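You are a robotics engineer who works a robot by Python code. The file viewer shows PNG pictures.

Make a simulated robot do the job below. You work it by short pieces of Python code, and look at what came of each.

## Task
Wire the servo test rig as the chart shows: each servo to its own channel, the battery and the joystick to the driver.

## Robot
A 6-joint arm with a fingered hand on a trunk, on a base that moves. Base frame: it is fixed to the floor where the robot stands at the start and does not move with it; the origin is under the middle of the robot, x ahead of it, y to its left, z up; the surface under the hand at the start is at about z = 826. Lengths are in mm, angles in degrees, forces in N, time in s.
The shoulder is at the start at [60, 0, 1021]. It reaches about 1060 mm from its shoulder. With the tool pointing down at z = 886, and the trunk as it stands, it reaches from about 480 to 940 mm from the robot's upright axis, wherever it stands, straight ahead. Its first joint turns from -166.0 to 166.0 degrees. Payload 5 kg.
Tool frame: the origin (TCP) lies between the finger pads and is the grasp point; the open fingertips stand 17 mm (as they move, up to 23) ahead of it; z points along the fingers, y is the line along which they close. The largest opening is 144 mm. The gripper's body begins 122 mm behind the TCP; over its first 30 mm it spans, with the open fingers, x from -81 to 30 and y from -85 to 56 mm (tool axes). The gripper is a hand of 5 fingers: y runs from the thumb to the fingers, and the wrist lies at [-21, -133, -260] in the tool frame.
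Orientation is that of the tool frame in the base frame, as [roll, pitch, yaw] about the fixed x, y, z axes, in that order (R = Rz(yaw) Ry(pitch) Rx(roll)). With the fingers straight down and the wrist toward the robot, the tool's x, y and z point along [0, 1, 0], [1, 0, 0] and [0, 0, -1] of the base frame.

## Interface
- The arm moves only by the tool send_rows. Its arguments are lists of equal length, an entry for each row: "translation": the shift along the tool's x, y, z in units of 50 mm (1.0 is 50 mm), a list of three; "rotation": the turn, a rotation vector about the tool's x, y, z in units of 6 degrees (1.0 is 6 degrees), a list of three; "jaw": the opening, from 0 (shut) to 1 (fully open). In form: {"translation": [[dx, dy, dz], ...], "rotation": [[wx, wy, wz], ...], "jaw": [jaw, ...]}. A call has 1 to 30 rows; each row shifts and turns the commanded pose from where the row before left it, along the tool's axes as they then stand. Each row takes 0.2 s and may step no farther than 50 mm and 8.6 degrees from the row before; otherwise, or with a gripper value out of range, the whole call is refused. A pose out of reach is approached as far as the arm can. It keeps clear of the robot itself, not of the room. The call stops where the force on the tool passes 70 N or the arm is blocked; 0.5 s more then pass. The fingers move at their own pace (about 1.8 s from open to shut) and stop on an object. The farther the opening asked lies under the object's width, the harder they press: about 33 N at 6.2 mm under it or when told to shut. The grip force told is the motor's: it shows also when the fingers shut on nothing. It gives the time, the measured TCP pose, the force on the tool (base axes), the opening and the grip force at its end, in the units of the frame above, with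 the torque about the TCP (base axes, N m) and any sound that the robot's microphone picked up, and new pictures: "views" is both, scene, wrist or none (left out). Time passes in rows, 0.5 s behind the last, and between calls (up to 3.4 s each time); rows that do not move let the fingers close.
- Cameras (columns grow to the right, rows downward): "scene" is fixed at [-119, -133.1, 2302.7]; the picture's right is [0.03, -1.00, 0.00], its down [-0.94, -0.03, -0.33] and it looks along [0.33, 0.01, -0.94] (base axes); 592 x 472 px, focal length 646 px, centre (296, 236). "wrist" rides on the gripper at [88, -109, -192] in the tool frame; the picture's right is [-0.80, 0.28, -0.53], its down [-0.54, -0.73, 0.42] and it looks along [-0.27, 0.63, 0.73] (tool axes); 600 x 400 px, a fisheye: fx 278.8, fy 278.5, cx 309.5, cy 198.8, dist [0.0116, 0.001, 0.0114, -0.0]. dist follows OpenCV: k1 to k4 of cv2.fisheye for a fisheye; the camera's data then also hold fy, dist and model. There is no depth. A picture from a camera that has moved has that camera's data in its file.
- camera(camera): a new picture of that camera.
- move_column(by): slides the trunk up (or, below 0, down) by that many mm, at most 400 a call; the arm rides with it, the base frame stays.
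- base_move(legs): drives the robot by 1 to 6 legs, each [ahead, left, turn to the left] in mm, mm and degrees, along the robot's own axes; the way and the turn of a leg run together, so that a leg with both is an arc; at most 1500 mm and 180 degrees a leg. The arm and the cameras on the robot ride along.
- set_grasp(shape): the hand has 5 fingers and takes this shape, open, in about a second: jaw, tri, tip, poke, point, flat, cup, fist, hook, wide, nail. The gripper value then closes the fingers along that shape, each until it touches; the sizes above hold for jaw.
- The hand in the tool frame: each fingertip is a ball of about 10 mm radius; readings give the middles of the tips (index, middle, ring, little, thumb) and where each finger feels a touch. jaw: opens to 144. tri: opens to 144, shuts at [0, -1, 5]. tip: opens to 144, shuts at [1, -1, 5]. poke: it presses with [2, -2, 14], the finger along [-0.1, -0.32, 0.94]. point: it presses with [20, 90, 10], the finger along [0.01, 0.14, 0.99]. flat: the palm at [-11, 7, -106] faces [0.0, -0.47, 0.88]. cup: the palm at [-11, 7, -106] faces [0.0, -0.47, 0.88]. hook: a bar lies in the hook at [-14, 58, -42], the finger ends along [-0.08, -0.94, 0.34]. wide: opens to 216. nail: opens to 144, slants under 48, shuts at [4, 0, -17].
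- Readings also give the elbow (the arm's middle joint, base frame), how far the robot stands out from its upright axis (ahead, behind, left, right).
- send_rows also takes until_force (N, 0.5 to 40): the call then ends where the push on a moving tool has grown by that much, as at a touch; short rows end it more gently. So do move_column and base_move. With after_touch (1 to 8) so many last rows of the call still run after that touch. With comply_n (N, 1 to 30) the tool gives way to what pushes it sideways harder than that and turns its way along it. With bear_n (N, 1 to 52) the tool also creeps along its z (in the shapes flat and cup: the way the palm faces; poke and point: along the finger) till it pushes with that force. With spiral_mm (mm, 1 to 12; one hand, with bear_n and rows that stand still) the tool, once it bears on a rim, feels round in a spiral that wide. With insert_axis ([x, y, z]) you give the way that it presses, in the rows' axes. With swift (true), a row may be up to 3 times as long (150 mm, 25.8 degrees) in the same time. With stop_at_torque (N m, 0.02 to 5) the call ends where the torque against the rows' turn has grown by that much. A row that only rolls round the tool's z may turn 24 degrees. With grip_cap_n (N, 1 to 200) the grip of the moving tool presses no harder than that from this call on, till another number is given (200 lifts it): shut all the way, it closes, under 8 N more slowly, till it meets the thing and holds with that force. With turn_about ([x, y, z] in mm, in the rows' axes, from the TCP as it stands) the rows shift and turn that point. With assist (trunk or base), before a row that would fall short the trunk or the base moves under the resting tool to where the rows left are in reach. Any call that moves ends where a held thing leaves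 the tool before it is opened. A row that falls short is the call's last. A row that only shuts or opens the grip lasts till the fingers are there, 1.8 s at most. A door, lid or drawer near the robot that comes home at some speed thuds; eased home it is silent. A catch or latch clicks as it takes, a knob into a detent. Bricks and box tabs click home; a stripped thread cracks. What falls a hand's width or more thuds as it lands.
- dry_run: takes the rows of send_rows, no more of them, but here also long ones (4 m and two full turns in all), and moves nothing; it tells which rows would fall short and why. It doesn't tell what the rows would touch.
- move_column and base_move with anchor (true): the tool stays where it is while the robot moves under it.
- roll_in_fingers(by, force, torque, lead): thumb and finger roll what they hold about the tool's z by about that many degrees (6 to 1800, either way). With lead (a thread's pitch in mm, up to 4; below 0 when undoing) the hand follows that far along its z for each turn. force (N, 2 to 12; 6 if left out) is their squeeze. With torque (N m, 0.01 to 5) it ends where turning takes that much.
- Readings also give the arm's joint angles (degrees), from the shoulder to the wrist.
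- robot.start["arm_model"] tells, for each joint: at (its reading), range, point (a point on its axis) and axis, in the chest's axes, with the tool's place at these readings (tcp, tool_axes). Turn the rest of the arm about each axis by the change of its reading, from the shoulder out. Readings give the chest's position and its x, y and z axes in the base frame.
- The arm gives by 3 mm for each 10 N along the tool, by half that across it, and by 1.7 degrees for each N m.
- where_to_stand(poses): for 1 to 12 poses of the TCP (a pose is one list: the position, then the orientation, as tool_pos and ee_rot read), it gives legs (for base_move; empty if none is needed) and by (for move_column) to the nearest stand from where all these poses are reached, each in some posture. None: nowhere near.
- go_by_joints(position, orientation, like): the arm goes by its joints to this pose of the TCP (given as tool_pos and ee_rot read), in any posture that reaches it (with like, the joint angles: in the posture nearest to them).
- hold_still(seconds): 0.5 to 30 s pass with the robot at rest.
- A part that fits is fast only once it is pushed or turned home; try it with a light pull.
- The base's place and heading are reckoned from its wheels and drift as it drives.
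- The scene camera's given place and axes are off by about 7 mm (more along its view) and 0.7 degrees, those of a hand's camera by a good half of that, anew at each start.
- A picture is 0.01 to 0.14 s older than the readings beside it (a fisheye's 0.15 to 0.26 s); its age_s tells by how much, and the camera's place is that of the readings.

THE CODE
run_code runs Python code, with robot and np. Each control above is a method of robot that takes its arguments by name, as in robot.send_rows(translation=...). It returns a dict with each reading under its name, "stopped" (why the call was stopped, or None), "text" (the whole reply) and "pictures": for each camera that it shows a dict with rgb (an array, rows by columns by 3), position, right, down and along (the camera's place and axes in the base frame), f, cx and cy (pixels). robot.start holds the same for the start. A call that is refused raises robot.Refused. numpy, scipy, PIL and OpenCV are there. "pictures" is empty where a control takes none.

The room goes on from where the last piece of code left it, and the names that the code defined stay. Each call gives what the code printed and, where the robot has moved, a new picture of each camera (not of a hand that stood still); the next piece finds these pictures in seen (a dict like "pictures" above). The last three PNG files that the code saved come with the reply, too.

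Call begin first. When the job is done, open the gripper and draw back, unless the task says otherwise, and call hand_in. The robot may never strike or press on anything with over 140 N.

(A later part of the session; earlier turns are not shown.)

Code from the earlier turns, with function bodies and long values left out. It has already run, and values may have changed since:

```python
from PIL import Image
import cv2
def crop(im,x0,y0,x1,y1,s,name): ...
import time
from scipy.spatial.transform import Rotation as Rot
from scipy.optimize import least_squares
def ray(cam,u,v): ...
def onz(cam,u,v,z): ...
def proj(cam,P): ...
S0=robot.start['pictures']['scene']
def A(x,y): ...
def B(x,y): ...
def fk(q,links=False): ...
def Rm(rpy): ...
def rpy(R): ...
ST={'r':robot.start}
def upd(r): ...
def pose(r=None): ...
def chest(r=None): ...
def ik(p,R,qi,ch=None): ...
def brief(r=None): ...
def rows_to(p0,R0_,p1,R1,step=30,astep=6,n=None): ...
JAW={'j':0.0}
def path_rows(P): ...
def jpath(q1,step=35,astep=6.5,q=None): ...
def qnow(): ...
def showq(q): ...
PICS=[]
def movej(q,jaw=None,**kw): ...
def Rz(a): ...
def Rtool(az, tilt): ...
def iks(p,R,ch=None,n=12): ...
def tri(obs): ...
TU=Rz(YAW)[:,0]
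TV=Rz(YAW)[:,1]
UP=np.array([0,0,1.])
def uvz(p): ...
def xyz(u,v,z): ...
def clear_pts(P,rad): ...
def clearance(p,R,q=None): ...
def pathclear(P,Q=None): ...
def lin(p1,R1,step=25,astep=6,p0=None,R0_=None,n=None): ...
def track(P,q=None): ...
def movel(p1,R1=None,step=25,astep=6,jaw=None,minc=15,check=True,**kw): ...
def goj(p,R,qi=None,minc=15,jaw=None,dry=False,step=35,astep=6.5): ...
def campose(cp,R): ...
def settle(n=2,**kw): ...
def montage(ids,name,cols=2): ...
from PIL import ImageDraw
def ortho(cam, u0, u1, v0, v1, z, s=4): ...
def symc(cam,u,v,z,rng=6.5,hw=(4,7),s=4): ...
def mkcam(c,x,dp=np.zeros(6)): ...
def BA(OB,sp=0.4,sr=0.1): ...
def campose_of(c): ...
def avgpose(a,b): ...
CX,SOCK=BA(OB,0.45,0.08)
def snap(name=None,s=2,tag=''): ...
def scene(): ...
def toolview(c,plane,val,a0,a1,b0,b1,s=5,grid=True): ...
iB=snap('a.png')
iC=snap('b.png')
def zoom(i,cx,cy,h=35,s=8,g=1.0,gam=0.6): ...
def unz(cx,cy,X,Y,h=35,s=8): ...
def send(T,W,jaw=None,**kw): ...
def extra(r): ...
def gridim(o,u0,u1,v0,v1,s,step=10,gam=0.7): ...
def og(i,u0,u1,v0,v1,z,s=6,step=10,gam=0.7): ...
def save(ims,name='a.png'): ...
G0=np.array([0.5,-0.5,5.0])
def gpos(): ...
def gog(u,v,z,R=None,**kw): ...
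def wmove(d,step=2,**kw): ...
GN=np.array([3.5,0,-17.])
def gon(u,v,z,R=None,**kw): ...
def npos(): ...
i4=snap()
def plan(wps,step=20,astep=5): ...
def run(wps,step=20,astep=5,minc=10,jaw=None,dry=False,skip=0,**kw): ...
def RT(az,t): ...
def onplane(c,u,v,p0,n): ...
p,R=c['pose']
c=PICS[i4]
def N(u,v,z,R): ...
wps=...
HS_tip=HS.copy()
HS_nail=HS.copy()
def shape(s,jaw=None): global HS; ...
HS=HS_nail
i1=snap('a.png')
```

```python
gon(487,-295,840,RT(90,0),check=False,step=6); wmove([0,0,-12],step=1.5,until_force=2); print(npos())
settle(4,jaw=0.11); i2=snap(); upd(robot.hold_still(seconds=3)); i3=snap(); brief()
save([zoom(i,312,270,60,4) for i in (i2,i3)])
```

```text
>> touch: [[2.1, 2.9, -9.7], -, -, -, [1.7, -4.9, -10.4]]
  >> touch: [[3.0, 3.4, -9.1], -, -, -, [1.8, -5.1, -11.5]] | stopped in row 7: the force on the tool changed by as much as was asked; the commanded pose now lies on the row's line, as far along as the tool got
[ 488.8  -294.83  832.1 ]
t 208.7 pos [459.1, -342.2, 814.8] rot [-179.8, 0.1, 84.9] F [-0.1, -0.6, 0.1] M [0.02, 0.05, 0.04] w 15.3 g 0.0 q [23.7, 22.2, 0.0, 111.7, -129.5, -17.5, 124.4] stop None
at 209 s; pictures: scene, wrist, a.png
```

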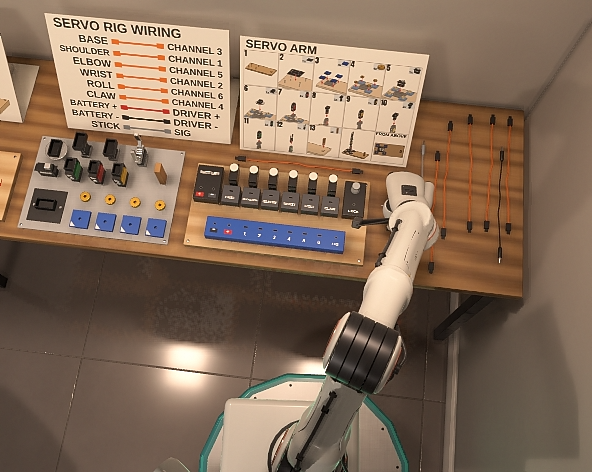

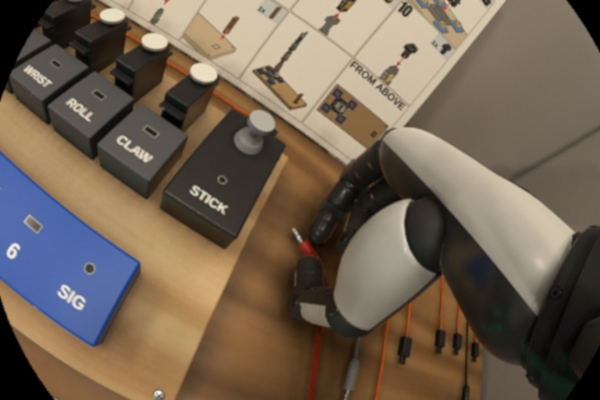

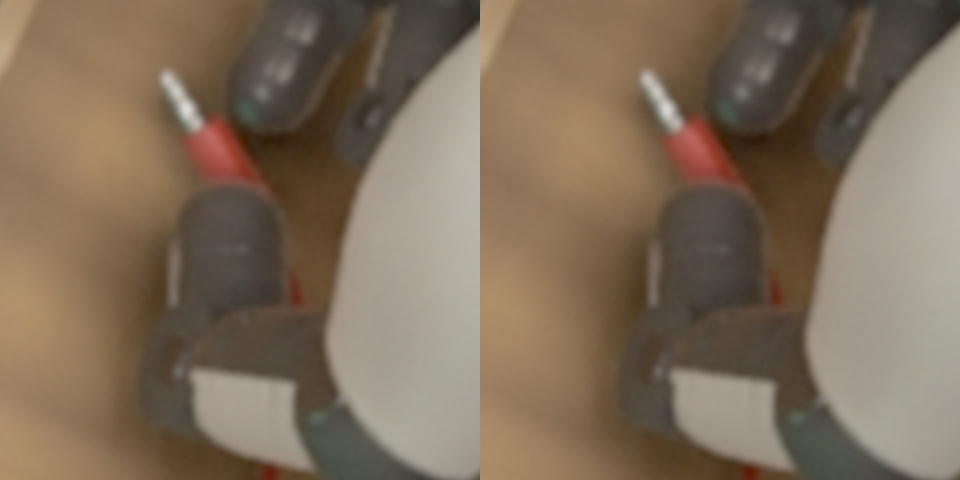

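```python
settle(4,jaw=0.22); i2=snap(); upd(robot.hold_still(seconds=2)); i3=snap()
save([zoom(i,312,270,60,4) for i in (i2,i3)])
```

```text
at 212 s; pictures: scene, wrist, a.png
```

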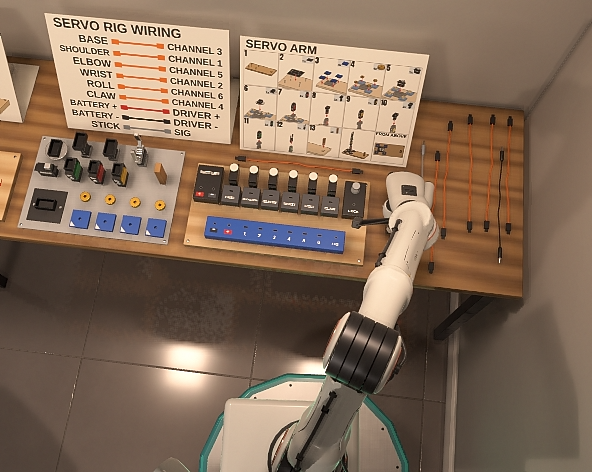

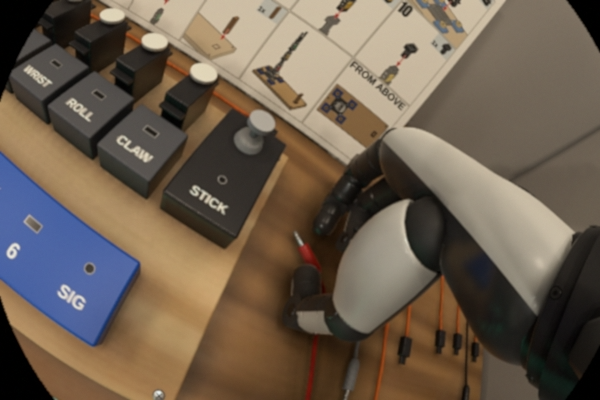

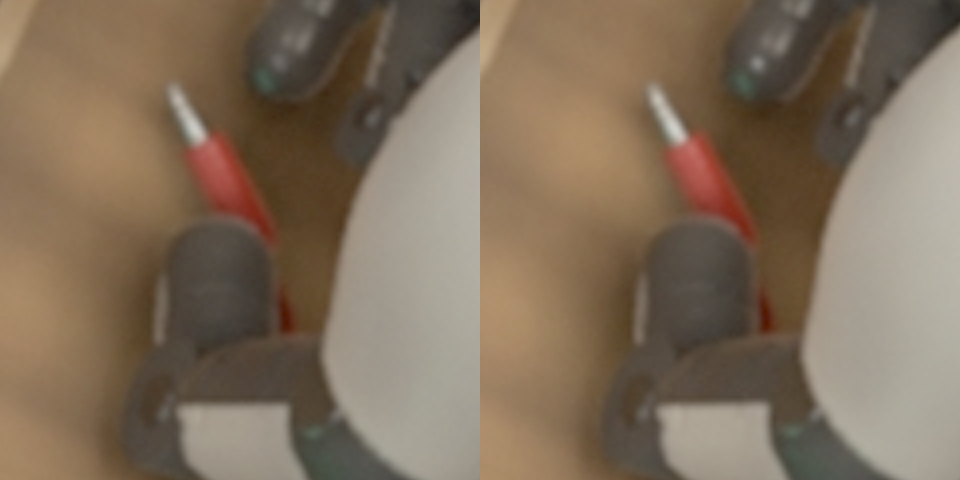

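```python
wmove([-5,4,0.5],step=1.5); settle(4); i4=snap()
save([og(i,440,530,-340,-260,824.5,6) for i in (i3,i4)])
```

```text
at 215 s; pictures: scene, wrist, a.png
```

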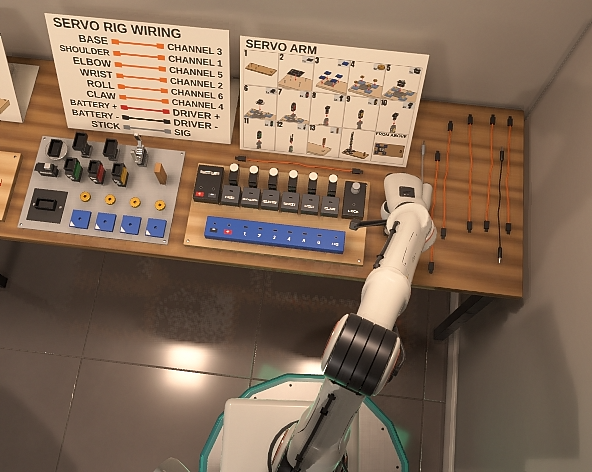

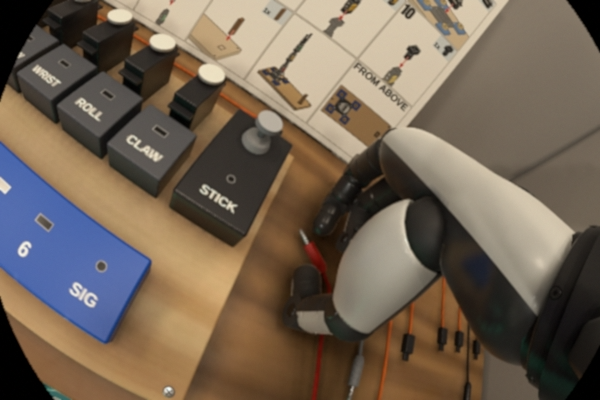

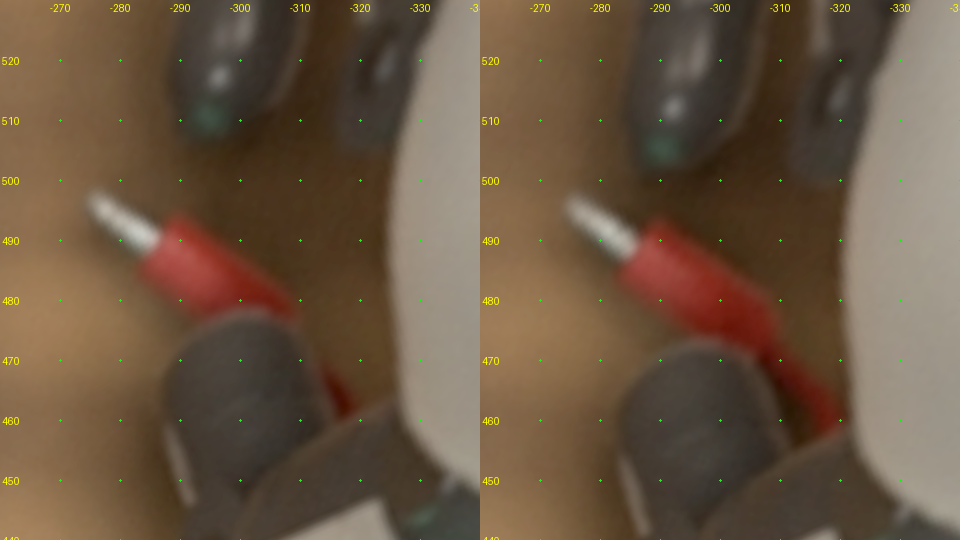

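```python
wmove([0,0,40],step=8); wmove([-60,0,90],step=25)
shape('tip',0.16)
RI=RT(180,-45)
def Gp(u,v,z,R): return (xyz(u,v,z)-R@G0,R)
wps=[Gp(330,-320,950,RT(140,-25)),Gp(255,-320,880,RI),Gp(250,-320,830,RI)]
run(wps,dry=True); run(wps,step=25,astep=6); settle(3); brief(); i1=snap('a.png')
```

```text
25 E 0.0 dq 9.0 {'table': (52, 1, 24), 'rwall': (122, 18, 21), 'bwall': (341, 10, 0), 'chart': (195, 10, 0), 'rig': (75, 0, 0), 'kit': (458, 19, 0)}
[[  25.    2.  117. -146.  -32.  149.]
 [  29.   -3.  123. -131.  -35.  116.]
 [  34.   -7.  128. -119.  -42.   88.]
 [  40.  -11.  131. -113.  -52.   66.]
 [  50.   -8.  137.  -99.  -67.   36.]
 [  59.   -0.  138.  -97.  -82.   12.]
 [  62.    9.  139.  -97.  -80.   -3.]] [ 62.   9. 139. -97. -80.  -3.]
t 227.2 pos [216.1, -344.1, 833.3] rot [179.6, 45.3, 174.4] F [0.5, -0.2, -0.2] M [-0.01, 0.0, 0.02] w 23.5 g 0.0 q [62.3, 10.1, 0.0, 138.7, -96.6, -80.3, -3.2] stop None
at 227 s; pictures: scene, wrist, a.png
```

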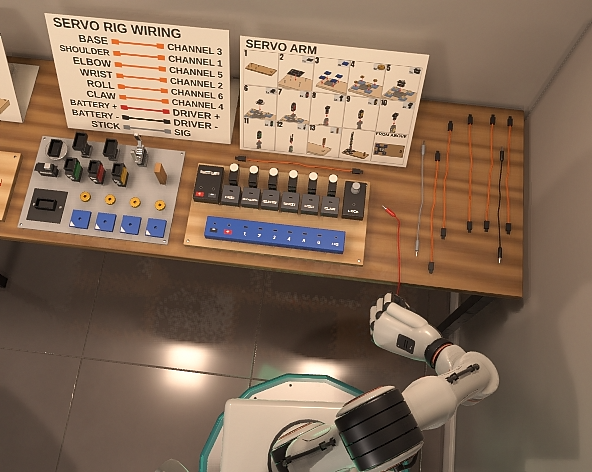

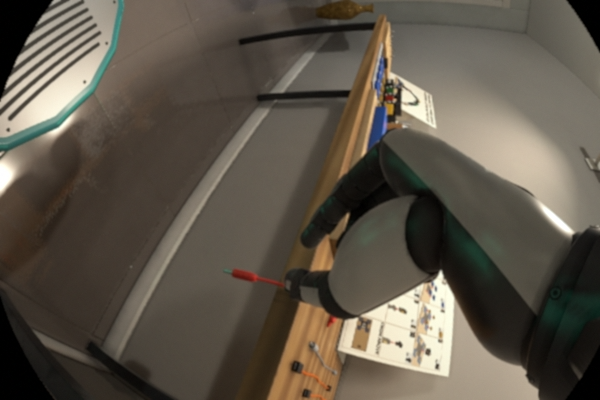

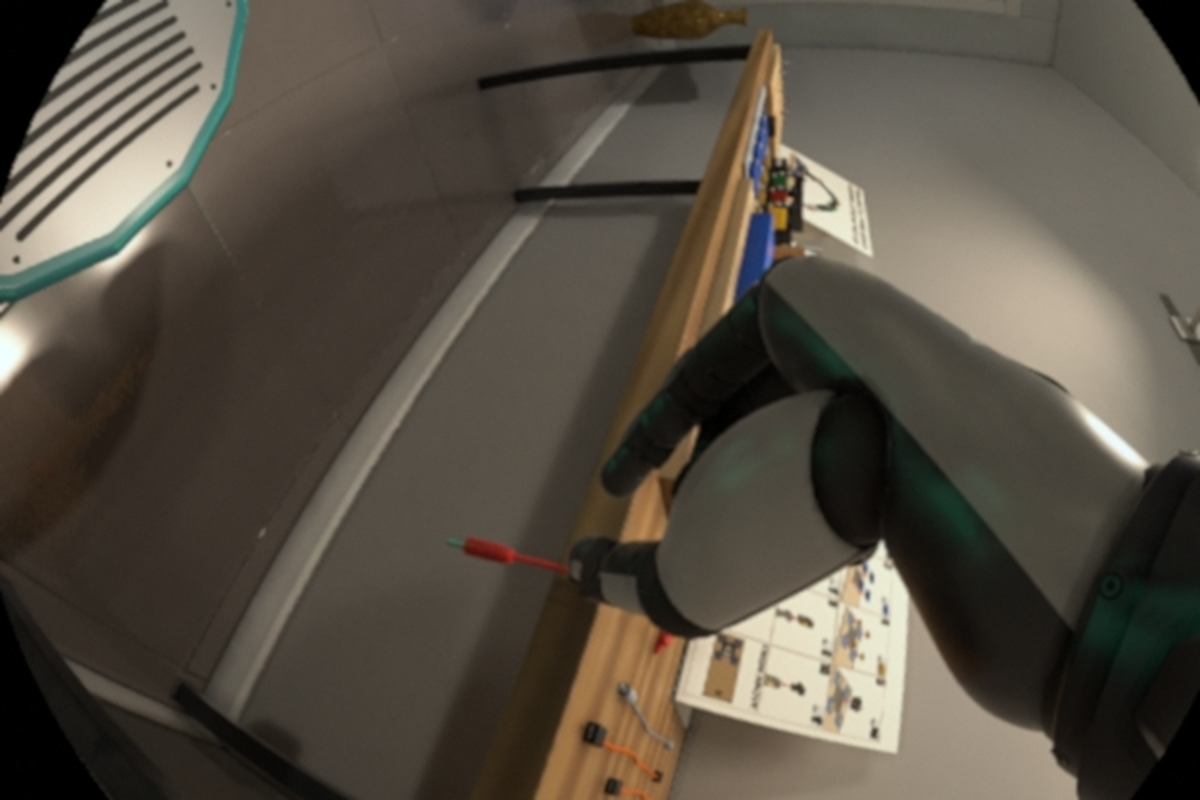

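```python
def front(cam,u,v0,v1,z0,z1,s=6,step=10,gam=0.7,grid=True):
    cam=PICS[cam] if isinstance(cam,(int,np.integer)) else cam
    vs=v1-(np.arange(int((v1-v0)*s))+.5)/s; zs=z1-(np.arange(int((z1-z0)*s))+.5)/s
    V,Z=np.meshgrid(vs,zs); P=u*TU+V[...,None]*TV+Z[...,None]*UP
    m=proj(cam,P).astype(np.float32); o=cv2.remap(cam['rgb'],m[...,0],m[...,1],cv2.INTER_CUBIC)
    return gridim(o,z0,z1,v0,v1,s,step,gam) if grid else o
run([Gp(255,-235,795,RI)]); settle(3); brief(); i2=snap()
run([Gp(255,-335,790,RI)]); settle(3); brief(); i3=snap()
save([front(i,300,-360,-290,700,800) for i in (i1,i2,i3)])
```

```text
Traceback (most recent call last):
  File "code47", line 8, in <module>
    run([Gp(255,-235,795,RI)]); settle(3); brief(); i2=snap()
    ~~~^^^^^^^^^^^^^^^^^^^^^^^
  File "code37", line 9, in run
    if E.max()>1 or min(v[0] for v in cl.values())<minc or dq>25: raise RuntimeError(f'run: E {E.max():.1f} dq {dq:.0f} {cl} {Q[E.argmax()]}')
                                                                  ^^^^^^^^^^^^^^^^^^^^^^^^^^^^^^^^^^^^^^^^^^^^^^^^^^^^^^^^^^^^^^^^^^^^^^^^^^^^
RuntimeError: run: E 9.0 dq 2 {'table': (46, 1, 5), 'rwall': (118, 18, 0), 'bwall': (559, 1, 5), 'chart': (350, 1, 5), 'rig': (190, 1, 5), 'kit': (384, 10, 5)} [ 51.24  10.5    0.   147.   -89.31 -71.27 -11.62]
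at 227 s; pictures: none, as the robot has not moved
```

```python
run([Gp(265,-275,815,RT(180,-30))]); settle(3); brief(); i2=snap()
run([Gp(265,-390,790,RI)]); settle(3); brief(); i3=snap()
save([front(i,300,-360,-290,700,800) for i in (i1,i2,i3)])
```

```text
t 229.5 pos [237.6, -295.5, 820.1] rot [-179.5, 29.8, 174.7] F [-0.1, -0.4, 0.0] M [0.02, 0.0, -0.05] w 23.5 g 0.1 q [47.2, 7.2, 0.0, 136.7, -105.4, -70.2, 18.1] stop None
t 232.1 pos [223.4, -412.5, 793.2] rot [179.7, 44.8, 174.8] F [0.5, -0.1, -0.1] M [-0.01, -0.03, 0.02] w 23.5 g 0.1 q [65.5, 23.5, 0.0, 126.7, -98.9, -81.1, -4.7] stop None
at 232 s; pictures: scene, wrist, a.png
```

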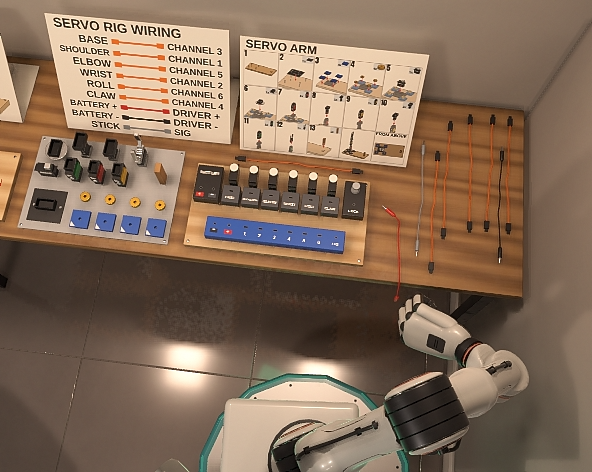

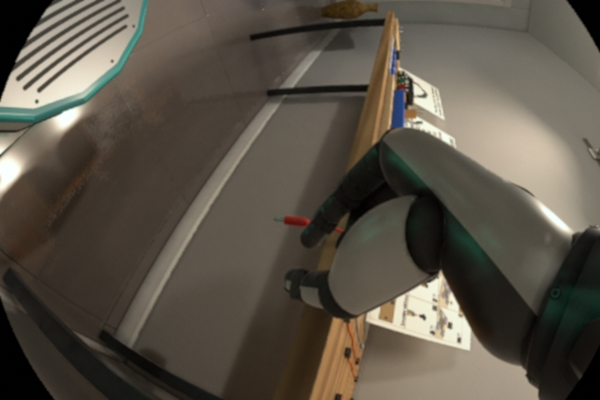

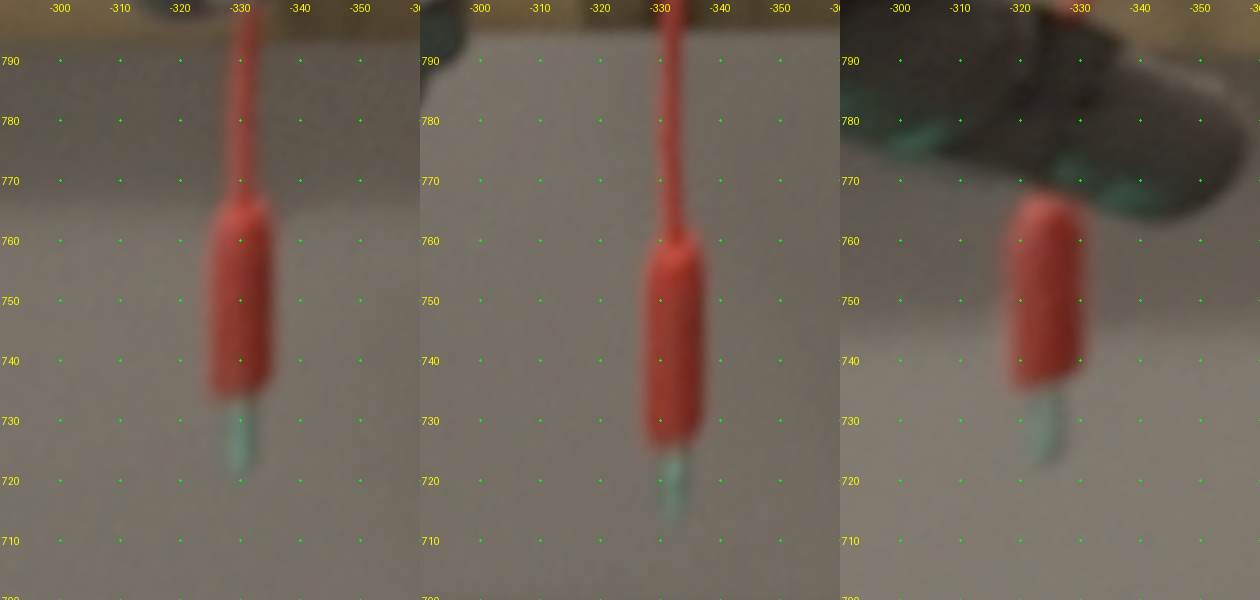

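```python
from scipy.spatial import ConvexHull
from scipy.special import erf
DIM={'flat':dict(L=19.5,W=11.,T=7.,tl=7.,tw=8.,tt=3.,rc=1.7),'round':dict(L=23.,r=4.5,tp=4.5,tl=12.5,pr=1.8,rc=1.5)}
# plug frame: origin at the middle of the body's front face, z toward the tip, y across the wide way
def circ(r,z,n=14): a=np.arange(n)*2*np.pi/n; return np.c_[r*np.cos(a),r*np.sin(a),np.full(n,z)]
def boxv(t,w,z0,z1): return np.array([[a*t/2,b*w/2,z] for a in(-1,1) for b in(-1,1) for z in(z0,z1)])
def parts(kind,camloc,D):
    if kind=='round':
        body=[np.r_[circ(D['r'],0),circ(D['r'],-D['L']),circ(D['r']*.55,-D['L']-D['tp'])]]
        tip=[np.r_[circ(D['pr'],0),circ(D['pr'],D['tl'])]]; Lr=D['L']+D['tp']
    else:
        V=boxv(D['T'],D['W'],-D['L'],0); body=[V]; Lr=D['L']
        sy=np.sign(camloc[1])
        if abs(camloc[1])>D['W']/2+8: body.append(V[V[:,1]*sy>0])
        if camloc[2]<-D['L']-8: body.append(V[V[:,2]<-1])
        tip=[boxv(D['tt'],D['tw'],0,D['tl'])]
    cord=[np.r_[circ(D['rc'],-Lr,8),circ(D['rc'],-Lr-12,8)]]
    return (tip+body+cord if camloc[2]<-Lr else cord+body+tip if camloc[2]>0 else tip+cord+body),Lr
def sdist(poly,X):
    h=ConvexHull(poly,qhull_options='QJ'); return (X@h.equations[:,:2].T+h.equations[:,2]).max(1)
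def handmask(c,X,pad=1.5):
    p,R=c['pose']; t=c['tips']; m=np.zeros(len(X),bool)
    caps=[(t[0],t[0]+[3,17,-24],9.5),(t[0]+[3,17,-24],np.array([6,45,-55]),11),(t[4],t[4]+[0,19,-30]*np.array([1,-1,1]),11.5),(t[4]+[0,-19,-30],np.array([5,-47,-72]),13.5),(np.array([5,-45,-78.]),np.array([3,-45,-100.]),24)]
    for a,b,r_ in caps:
        for s in np.linspace(0,1,8):
            P=p+R@(a+(b-a)*s); m|=np.linalg.norm(X-proj(c,P),axis=1)<c['f']*r_/np.linalg.norm(P-c['position'])+pad
    return m
def fitplug(kind,views,P0,R0_,sp=(5,5,5),sr=(15,15,25),free=(),extra_res=None,sig=0.85,show=None,mask=True,iters=3,band=4.5):
    cams=[PICS[i] if isinstance(i,(int,np.integer)) else i for i in views]; D0=dict(DIM[kind])
    def unpack(x):
        D=dict(D0); D.update({k:D0[k]+x[6+j] for j,k in enumerate(free)})
        return P0+R0_@x[:3],R0_@Rot.from_rotvec(np.radians(x[3:6])).as_matrix(),D
    x=np.zeros(6+len(free))
    for it in range(iters):
        P,R,D=unpack(x); data=[]
        for c in cams:
            cl=R.T@(c['position']-P); ps,Lr=parts(kind,cl,D); allv=np.concatenate(ps); allv=allv[allv[:,2]>-Lr-1]
            px=proj(c,allv@R.T+P); lo=np.floor(px.min(0)-band).astype(int); hi=np.ceil(px.max(0)+band).astype(int)
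            gx,gy=np.meshgrid(np.arange(max(lo[0],0),min(hi[0],599)+1),np.arange(max(lo[1],0),min(hi[1],399)+1)); X=np.c_[gx.ravel(),gy.ravel()]
            X=X[sdist(px,X)<band]
            if mask: X=X[~handmask(c,X)]
            data.append((c,cl,X.astype(float),255*(c['rgb'][X[:,1],X[:,0]]/255.)))
        sg=sig*(1.6 if it==0 and iters>1 else 1)
        def f(x):
            P,R,D=unpack(x); out=[]
            for c,cl,X,I in data:
                if len(X)<20: continue
                ps,_=parts(kind,cl,D); Xn=(X-X.mean(0))/10; B_=[np.ones(len(X)),Xn[:,0],Xn[:,1]]
                for V in ps:
                    a=.5*(1-erf(sdist(proj(c,V@R.T+P),X)/sg/np.sqrt(2))); B_=[b*(1-a) for b in B_]+[a]
                B_=np.array(B_).T; co=np.linalg.solve(B_.T@B_+1e-3*np.eye(B_.shape[1]),B_.T@I); out.append(((B_@co-I)/8).ravel())
            out+=[x[:3]/np.array(sp),x[3:6]/np.array(sr),x[6:]/2]
            if extra_res: out.append(extra_res(P,R))
            return np.concatenate(out)
        s=least_squares(f,x,diff_step=None,x_scale=np.r_[1,1,1,4,4,6,np.ones(len(free))],max_nfev=25,jac=lambda x:np.array([(f(x+h)-f(x-h))/(2*h.sum()) for h in np.diag(np.r_[.1,.1,.1,.4,.4,.6,.1*np.ones(len(free))])]).T); x=s.x
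    P,R,D=unpack(x)
    if show: save([overlay(c,kind,P,R,D) for c in cams],show)
    return P,R,D,np.sqrt(np.mean(s.fun**2))*8
def overlay(c,kind,P,R,D=None,h=28,s=6,pts=()):
    D=D or DIM[kind]; ctr=np.round(proj(c,P+R@[0,0,-6])).astype(int); im=Image.fromarray(zoom(c,ctr[0],ctr[1],h,s)); d=ImageDraw.Draw(im)
    tf=lambda px:(px-ctr+h+.5)*s-.5
    for V in parts(kind,R.T@(c['position']-P),D)[0]:
        px=tf(proj(c,V@R.T+P)); v=px[ConvexHull(px,qhull_options='QJ').vertices]; d.line([tuple(a) for a in np.r_[v,v[:1]]],fill=(0,255,255))
    for Q in pts:
        a=tf(proj(c,Q)); d.ellipse([a[0]-2,a[1]-2,a[0]+2,a[1]+2],fill=(255,255,0))
    return np.array(im)
def frame(zdir,ydir):
    z=np.asarray(zdir,float)/np.linalg.norm(zdir); y=ydir-z*(ydir@z); y/=np.linalg.norm(y); return np.array([np.cross(y,z),y,z]).T
def desc(P,R): return f'front {uvz(P)} axis {uvz(R[:,2])} wide {uvz(R[:,1])}'
t0=time.time()
P,Rp,D,e=fitplug('flat',[iB,iC],xyz(349,-403.5,824.3),frame(-TU,TV),free=('L','W','T','tl','tw','tt'),show='a.png',mask=False); print(desc(P,Rp),D,e,time.time()-t0)
def fu(i,v,z,u=300): return (PICS[i],*proj(PICS[i],xyz(u,v,z)))
P0,e=tri([fu(i1,-330,735),fu(i2,-332.3,727.5),fu(i3,-324.2,737)]); print(uvz(P0),e)
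P,Rp,D,e=fitplug('round',[i1,i2,i3],P0,frame(-UP,TV),free=('L','r','tl','pr'),show='b.png'); print(desc(P,Rp),D,e,time.time()-t0)
```

```text
front [ 348.96 -402.22  820.66] axis [-1.    0.03 -0.06] wide [0.02 0.99 0.1 ] {'L': np.float64(19.364222936594008), 'W': np.float64(10.494721658416815), 'T': np.float64(12.765138007792455), 'tl': np.float64(6.780029671443586), 'tw': np.float64(3.7488470794112922), 'tt': np.float64(1.1508479233207638), 'rc': 1.7} 11.72445856798555 14.13262128829956
[ 282.59 -336.93  746.29] [0.4, 0.7, 0.3]
front [ 285.1  -336.54  746.23] axis [ 0.02 -0.   -1.  ] wide [-0.22  0.98 -0.01] {'L': np.float64(20.18388820151529), 'r': np.float64(4.466577584025164), 'tp': 4.5, 'tl': np.float64(14.124571672177673), 'pr': np.float64(2.195378806574233), 'rc': 1.5} 8.138172316481928 20.58032536506653
at 232 s; pictures: a.png, b.png
```

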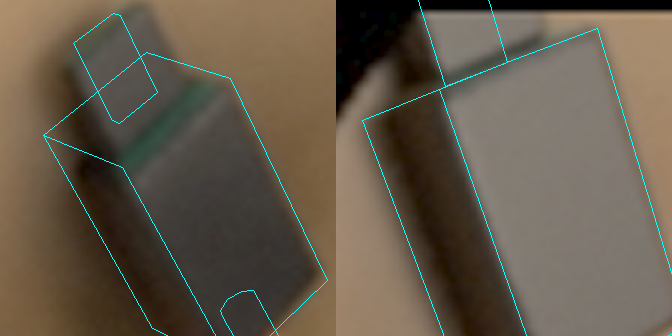

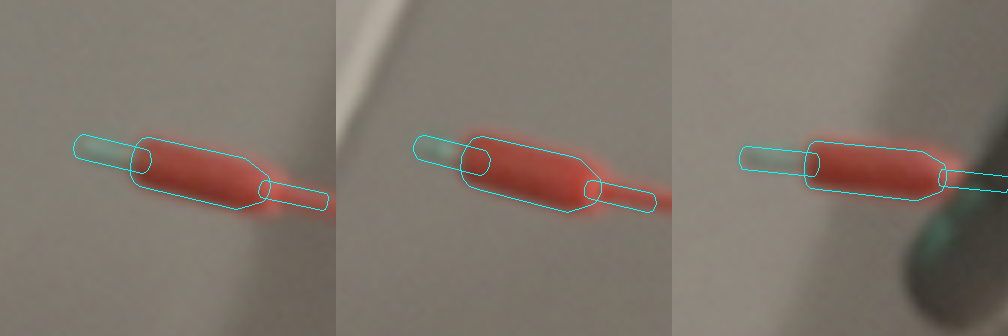

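```python
DIM['round'].update(L=21.5,tl=13.,pr=2.0)
PH,RH=P,Rp
tg=uvz(PH-RH[:,2]*15); print(tg)
run([Gp(250,tg[1],tg[2]+15,RI),Gp(tg[0]-18,tg[1],tg[2]+2,RI)],jaw=0.16); settle(2); print(gpos())
run([Gp(*tg,RI)],step=5,minc=5); settle(3); print(gpos()); i4=snap()
P,Rp,D,e=fitplug('round',[i1,i2,i4],PH,RH,show='a.png',iters=2); print(desc(P,Rp),e)
p,R=PICS[i4]['pose']; print('grip point in tool',R.T@(P-Rp[:,2]*15-p),PICS[i4]['tips'][[0,4]])
```

```text
[ 284.85 -336.48  761.23]
[ 267.33 -336.26  764.22]
[ 286.15 -337.7   761.02]
front [ 286.55 -336.03  745.04] axis [ 0.05  0.01 -1.  ] wide [-0.14  0.99  0.01] 8.367462682067737
grip point in tool [1.56 1.15 5.33] [[  1.5  20.7   6.6]
 [ -0.3 -23.1   4. ]]
at 236 s; pictures: scene, wrist, a.png
```

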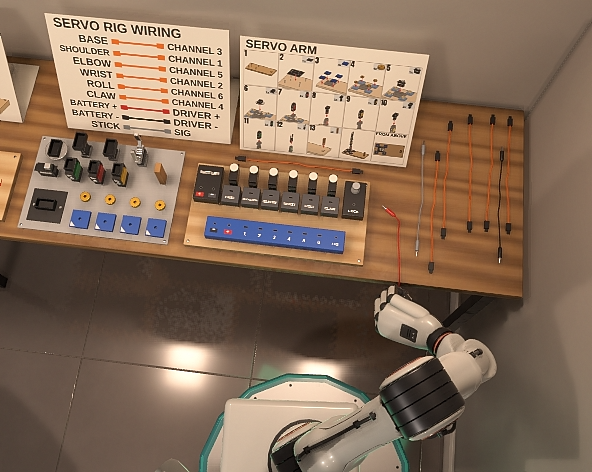

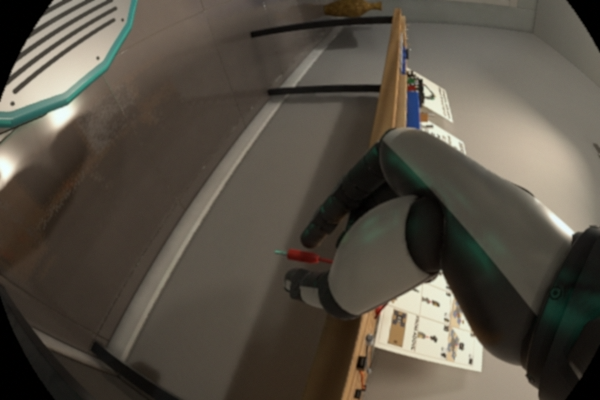

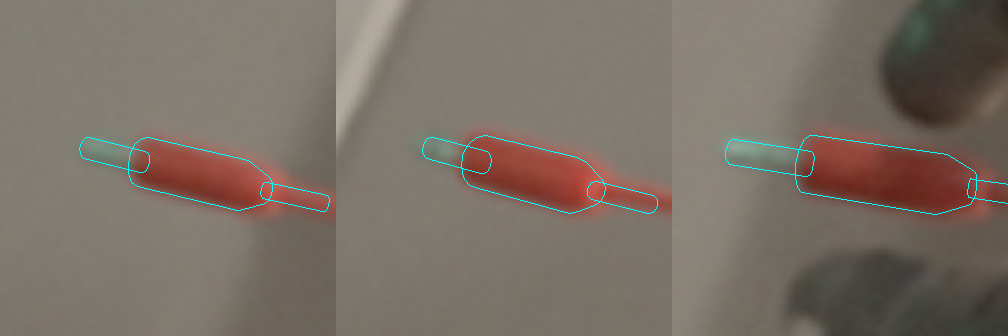

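```python
r=settle(3,jaw=0.0,grip_cap_n=6); brief(); print(r['fingertips']); i5=snap()
r=settle(4,jaw=0.0,grip_cap_n=20); brief(); print(r['fingertips']); i6=snap()
save([zoom(i,295,255,35,6) for i in (i5,i6)])
```

```text
>> touch: [[1.2, 4.3, 4.9], -, -, -, [0.6, -4.9, 4.0]]
t 237.8 pos [250.6, -361.9, 764.9] rot [-179.9, 45.1, 175.0] F [0.7, 0.1, 0.7] M [0.0, 0.0, 0.01] w 4.0 g 5.9 q [58.7, 24.6, 0.0, 132.3, -93.2, -73.7, -12.8] stop None
[[1.6, 12.8, 5.8], [-12.1, -4.5, -79.5], [-34.5, -9.7, -88.8], [-52.3, -8.8, -97.6], [0.4, -13.5, 4.0]]
  >> touch: [[2.0, 5.5, 5.1], -, -, -, [1.0, -5.5, 3.2]]
t 238.8 pos [250.6, -361.9, 764.9] rot [-179.9, 45.1, 175.0] F [-0.1, -0.7, -0.3] M [0.02, 0.02, 0.02] w 5.0 g 19.8 q [58.7, 24.5, 0.0, 132.3, -93.2, -73.7, -12.8] stop None
[[1.3, 11.7, 5.9], [-12.4, -4.5, -83.1], [-36.0, -6.1, -92.8], [-52.6, -7.5, -100.2], [0.4, -12.8, 4.2]]
at 239 s; pictures: scene, wrist, a.png
```

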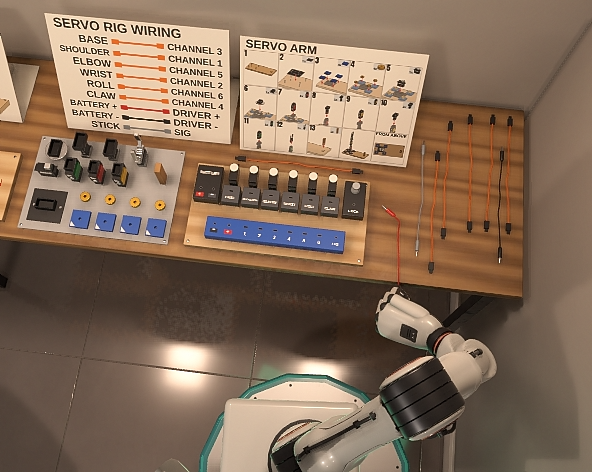

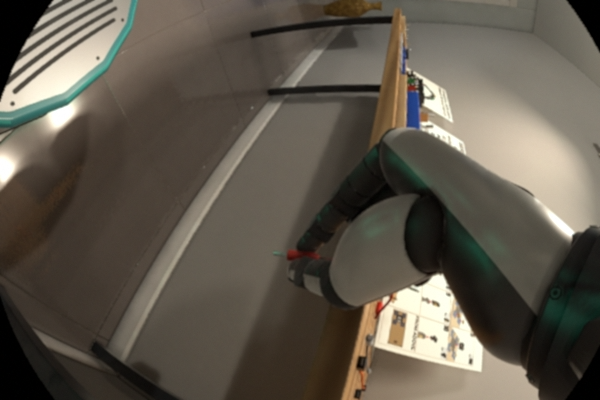

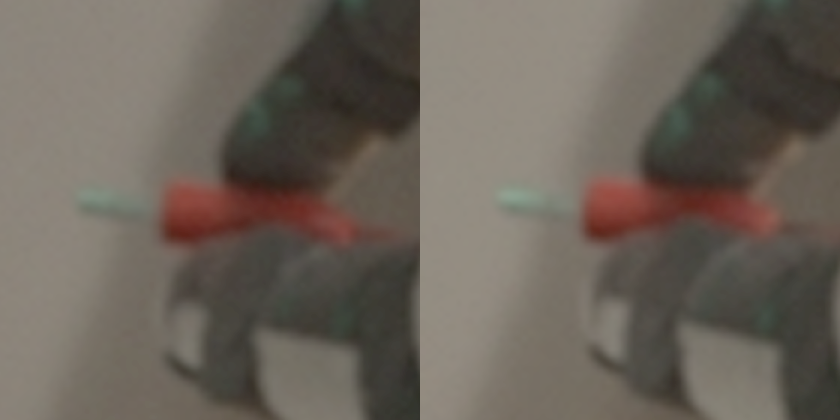

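```python
wps=[Gp(268,-336,790,RI),Gp(268,-334,860,RI),Gp(330,-325,950,RT(180,-35)),Gp(400,-315,1030,RT(180,-25)),Gp(410,-310,1130,RT(180,-20))]
run(wps,dry=True)
run(wps,step=14,astep=3,minc=5); settle(2); brief(); i1=snap('a.png')
vt=SOCK['D+'][1]
wps=[Gp(270,-290,1140,RT(180,-5)),Gp(240,vt-50,1140,RT(180,-5)),Gp(245,vt-50,930,RT(180,-5)),Gp(385,vt,915,RI)]
run(wps,dry=True)
```

```text
25 E 0.0 dq 6.0 {'table': (21, 1, 0), 'rwall': (104, 18, 0), 'bwall': (367, 14, 24), 'chart': (285, 1, 18), 'rig': (149, 0, 13), 'kit': (474, 10, 9)}
[[  59.   25.  132.  -93.  -73.  -13.]
 [  61.   13.  135.  -96.  -79.   -3.]
 [  56.    5.  131.  -99.  -83.   15.]
 [  49.    3.  120. -103.  -87.   36.]
 [  42.    7.  105. -106.  -92.   57.]
 [  38.   11.   91. -105. -102.   74.]
 [  37.   13.   78. -101. -115.   91.]] [  37.   13.   78. -101. -115.   91.]
  >> touch: [[2.2, 5.1, 5.6], -, -, -, [1.1, -5.4, 4.1]]
  >> touch: [[2.0, 4.9, 5.0], -, -, -, [0.8, -5.3, 3.9]]
  >> touch: [[1.5, 4.6, 5.2], -, -, -, [1.6, -5.4, 2.1]]
t 247.7 pos [378.5, -347.0, 1134.6] rot [179.8, 20.0, 174.7] F [0.6, 0.5, 0.2] M [-0.01, 0.01, -0.02] w 5.0 g 20.1 q [37.1, 13.4, 0.0, 77.8, -100.5, -115.2, 90.8] stop None
45 E 0.0 dq 19.0 {'table': (85, 1, 44), 'rwall': (131, 18, 0), 'bwall': (367, 14, 0), 'chart': (239, 1, 44), 'rig': (70, 1, 44), 'kit': (88, 2, 44)}
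[[  37.   14.   78. -100. -115.   91.]
 [  39.    3.   88.  -97. -131.  106.]
 [  27.   -9.  100. -102. -121.  111.]
 [   7.  -15.  106. -110. -104.  118.]
 [  -5.  -15.  114. -118.  -86.  115.]
 [  -5.   -9.  128. -118.  -68.   95.]
 [ -12.   -6.  135.  -97.  -31.   41.]] [-14.  -3. 137. -68. -27.   5.]
at 248 s; pictures: scene, wrist, a.png
```

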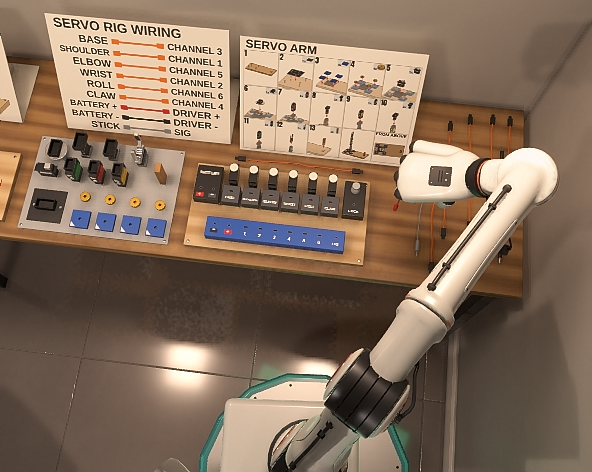

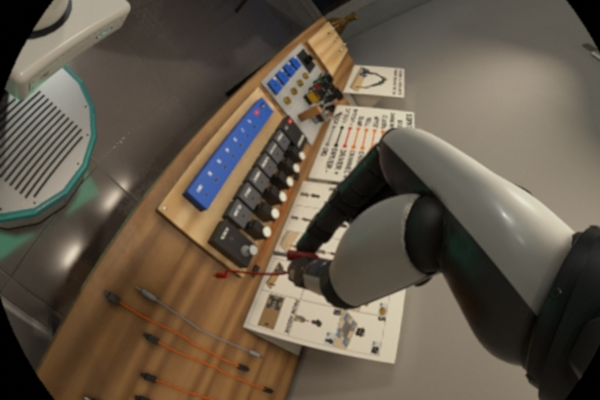

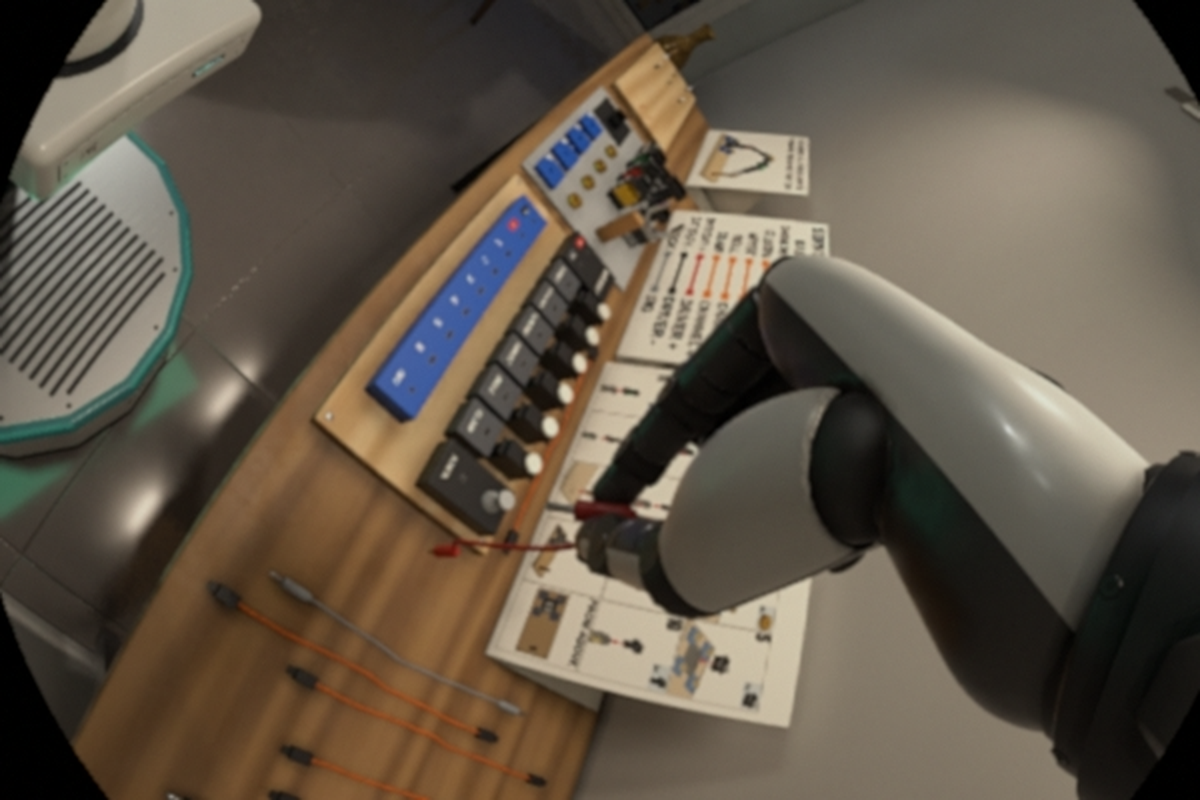

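```python
P,e=tri([(S0,396,207),(PICS[i1],221,275)]); print(uvz(P),e,gpos())
wps=[Gp(250,-290,1140,RT(180,-10)),Gp(230,vt-50,1140,RT(180,-5)),Gp(230,vt-50,930,RT(180,-5))]
T,W=path_rows(plan(wps,40,8)); print(len(T),robot.dry_run(translation=T,rotation=W,jaw=[0]*len(T))['text'])
run(wps,step=15,astep=3); settle(4); brief(); i1=snap('a.png')
```

```text
[ 451.15 -302.02  944.16] [2.3, 3.6] [ 410.18 -311.04 1129.73]
20 every row is in reach
fingertips at the last pose, as now bent (base frame): [[232.0, 24.0, 929.0], [236.0, 9.0, 1019.0], [259.0, 4.0, 1031.0], [275.0, 1.0, 1039.0], [231.0, 0.0, 931.0]]
  >> touch: [[1.7, 5.3, 4.4], -, -, -, [2.5, -4.7, 3.0]]
  >> touch: [[2.1, 5.8, 4.7], -, -, -, [2.5, -4.6, 3.1]]
  >> touch: [[2.4, 5.2, 4.4], -, -, -, [1.6, -4.7, 2.8]]
t 260.8 pos [232.0, 13.9, 932.9] rot [-180.0, 4.8, 174.4] F [0.0, 0.3, 0.5] M [-0.01, 0.02, 0.02] w 5.0 g 20.0 q [-5.7, -9.9, 0.0, 131.2, -117.8, -64.6, 91.9] stop None
at 261 s; pictures: scene, wrist, a.png
```

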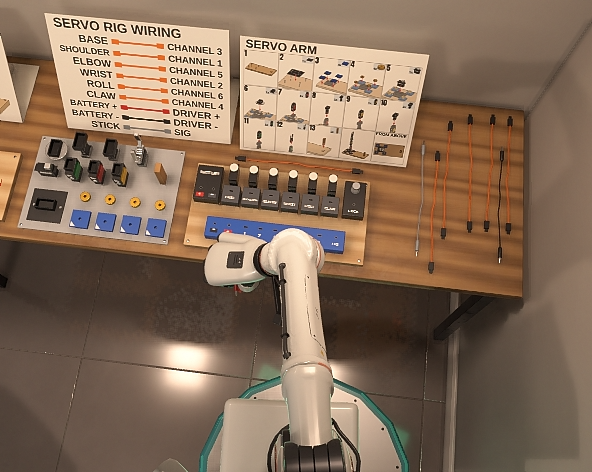

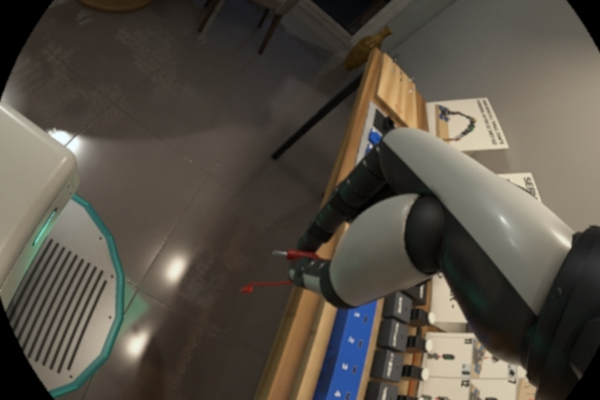

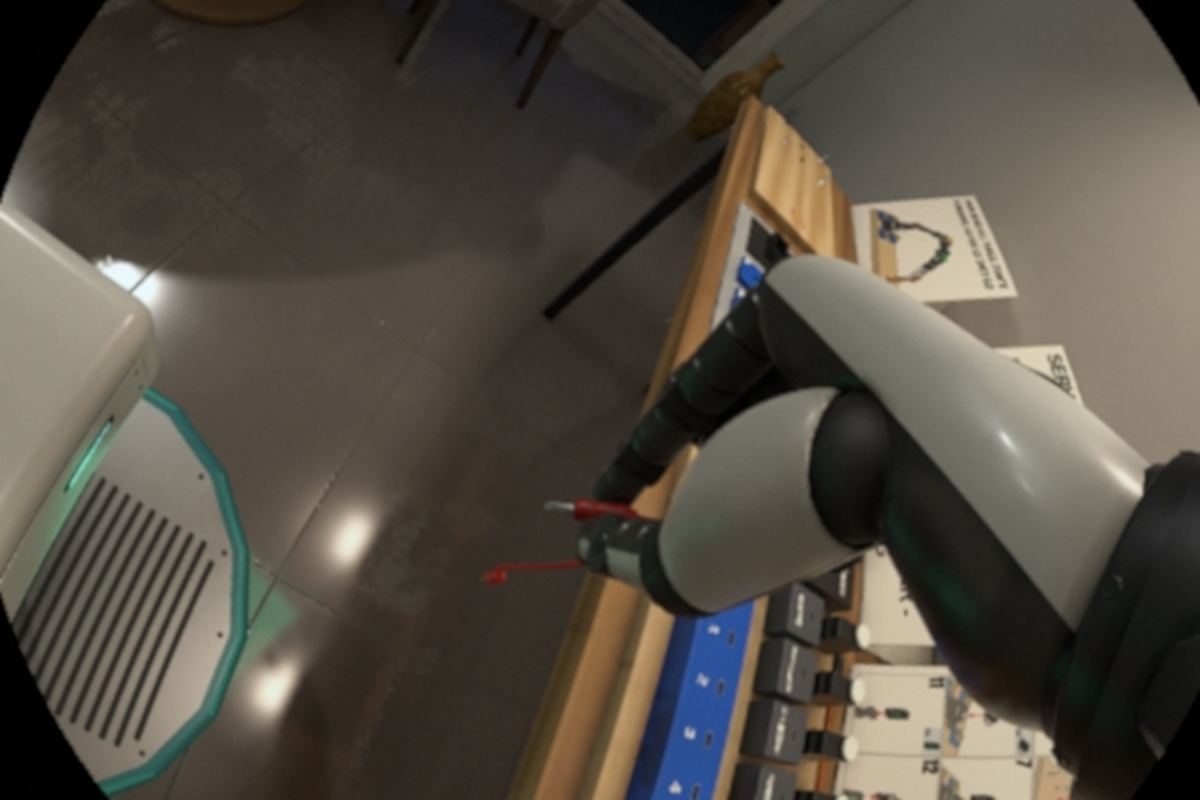

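```python
def touches(r=None):
    r=r or ST['r']; t=r.get('touch'); return t
print(touches())
def inhand(i,kind,gd,ax_t=None,wide_t=None,show='b.png',sr=(8,8,8),sp=(2.5,2.5,2.5),mid=None,sm=0.35):
    c=PICS[i]; p,R=c['pose']
    ax_t=np.array([.707,0,.707]) if ax_t is None else ax_t; wide_t=np.array([0,1.,0]) if wide_t is None else wide_t
    mid=np.array([1.2,0.,4.3]) if mid is None else mid
    Rp=R@frame(ax_t,wide_t); P=p+R@(mid+ax_t*gd)
    def er(P,Rp):
        a=R.T@Rp[:,2]; f=R.T@(P-p); g=f+a*((mid-f)@a); d=g-mid
        return np.array([d[1]/sm,(d@np.cross([0,1,0],a))/1.5])*4
    P,Rp,D,e=fitplug(kind,[i],P,Rp,sp=sp,sr=sr,extra_res=er,show=show,iters=2)
    Rt=R.T@Rp; ft=R.T@(P-p); a=Rt[:,2]
    print('in hand: front',ft,'axis',a,'theta %.1f side %.1f'%(np.degrees(np.arctan2(a[0],a[2])),np.degrees(np.arcsin(a[1]))),'grip dist %.1f'%((ft-mid)@a),'wide',Rt[:,1],'err %.1f'%e)
    return ft,Rt
ft,Rt=inhand(i6,'round',15.5)
run([Gp(385.3,vt,910,RI)],step=10,astep=3); settle(3); brief(); i2=snap('a.png')
ft,Rt=inhand(i2,'round',15.5,show='c.png')
```

```text
[[2.4, 5.2, 4.4], None, None, None, [1.6, -4.7, 2.8]]
in hand: front [ 7.97  3.27 21.48] axis [0.41 0.18 0.9 ] theta 24.5 side 10.5 grip dist 18.7 wide [-0.19  0.98 -0.11] err 8.2
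  >> touch: [[2.3, 5.0, 4.5], -, -, -, [1.1, -5.2, 3.1]]
  >> touch: [[1.5, 4.7, 4.3], -, -, -, [0.9, -5.6, 3.0]]
t 266.2 pos [387.5, 49.1, 916.9] rot [179.8, 45.2, 174.7] F [0.4, 0.5, -0.7] M [0.01, -0.02, 0.02] w 5.0 g 20.4 q [-13.8, -2.2, 0.0, 136.8, -66.5, -27.5, 3.5] stop None
in hand: front [13.62 -2.   12.98] axis [ 0.79 -0.13  0.6 ] theta 52.7 side -7.5 grip dist 15.3 wide [0.01 0.98 0.2 ] err 17.2
at 266 s; pictures: scene, wrist, b.png, a.png, c.png
```

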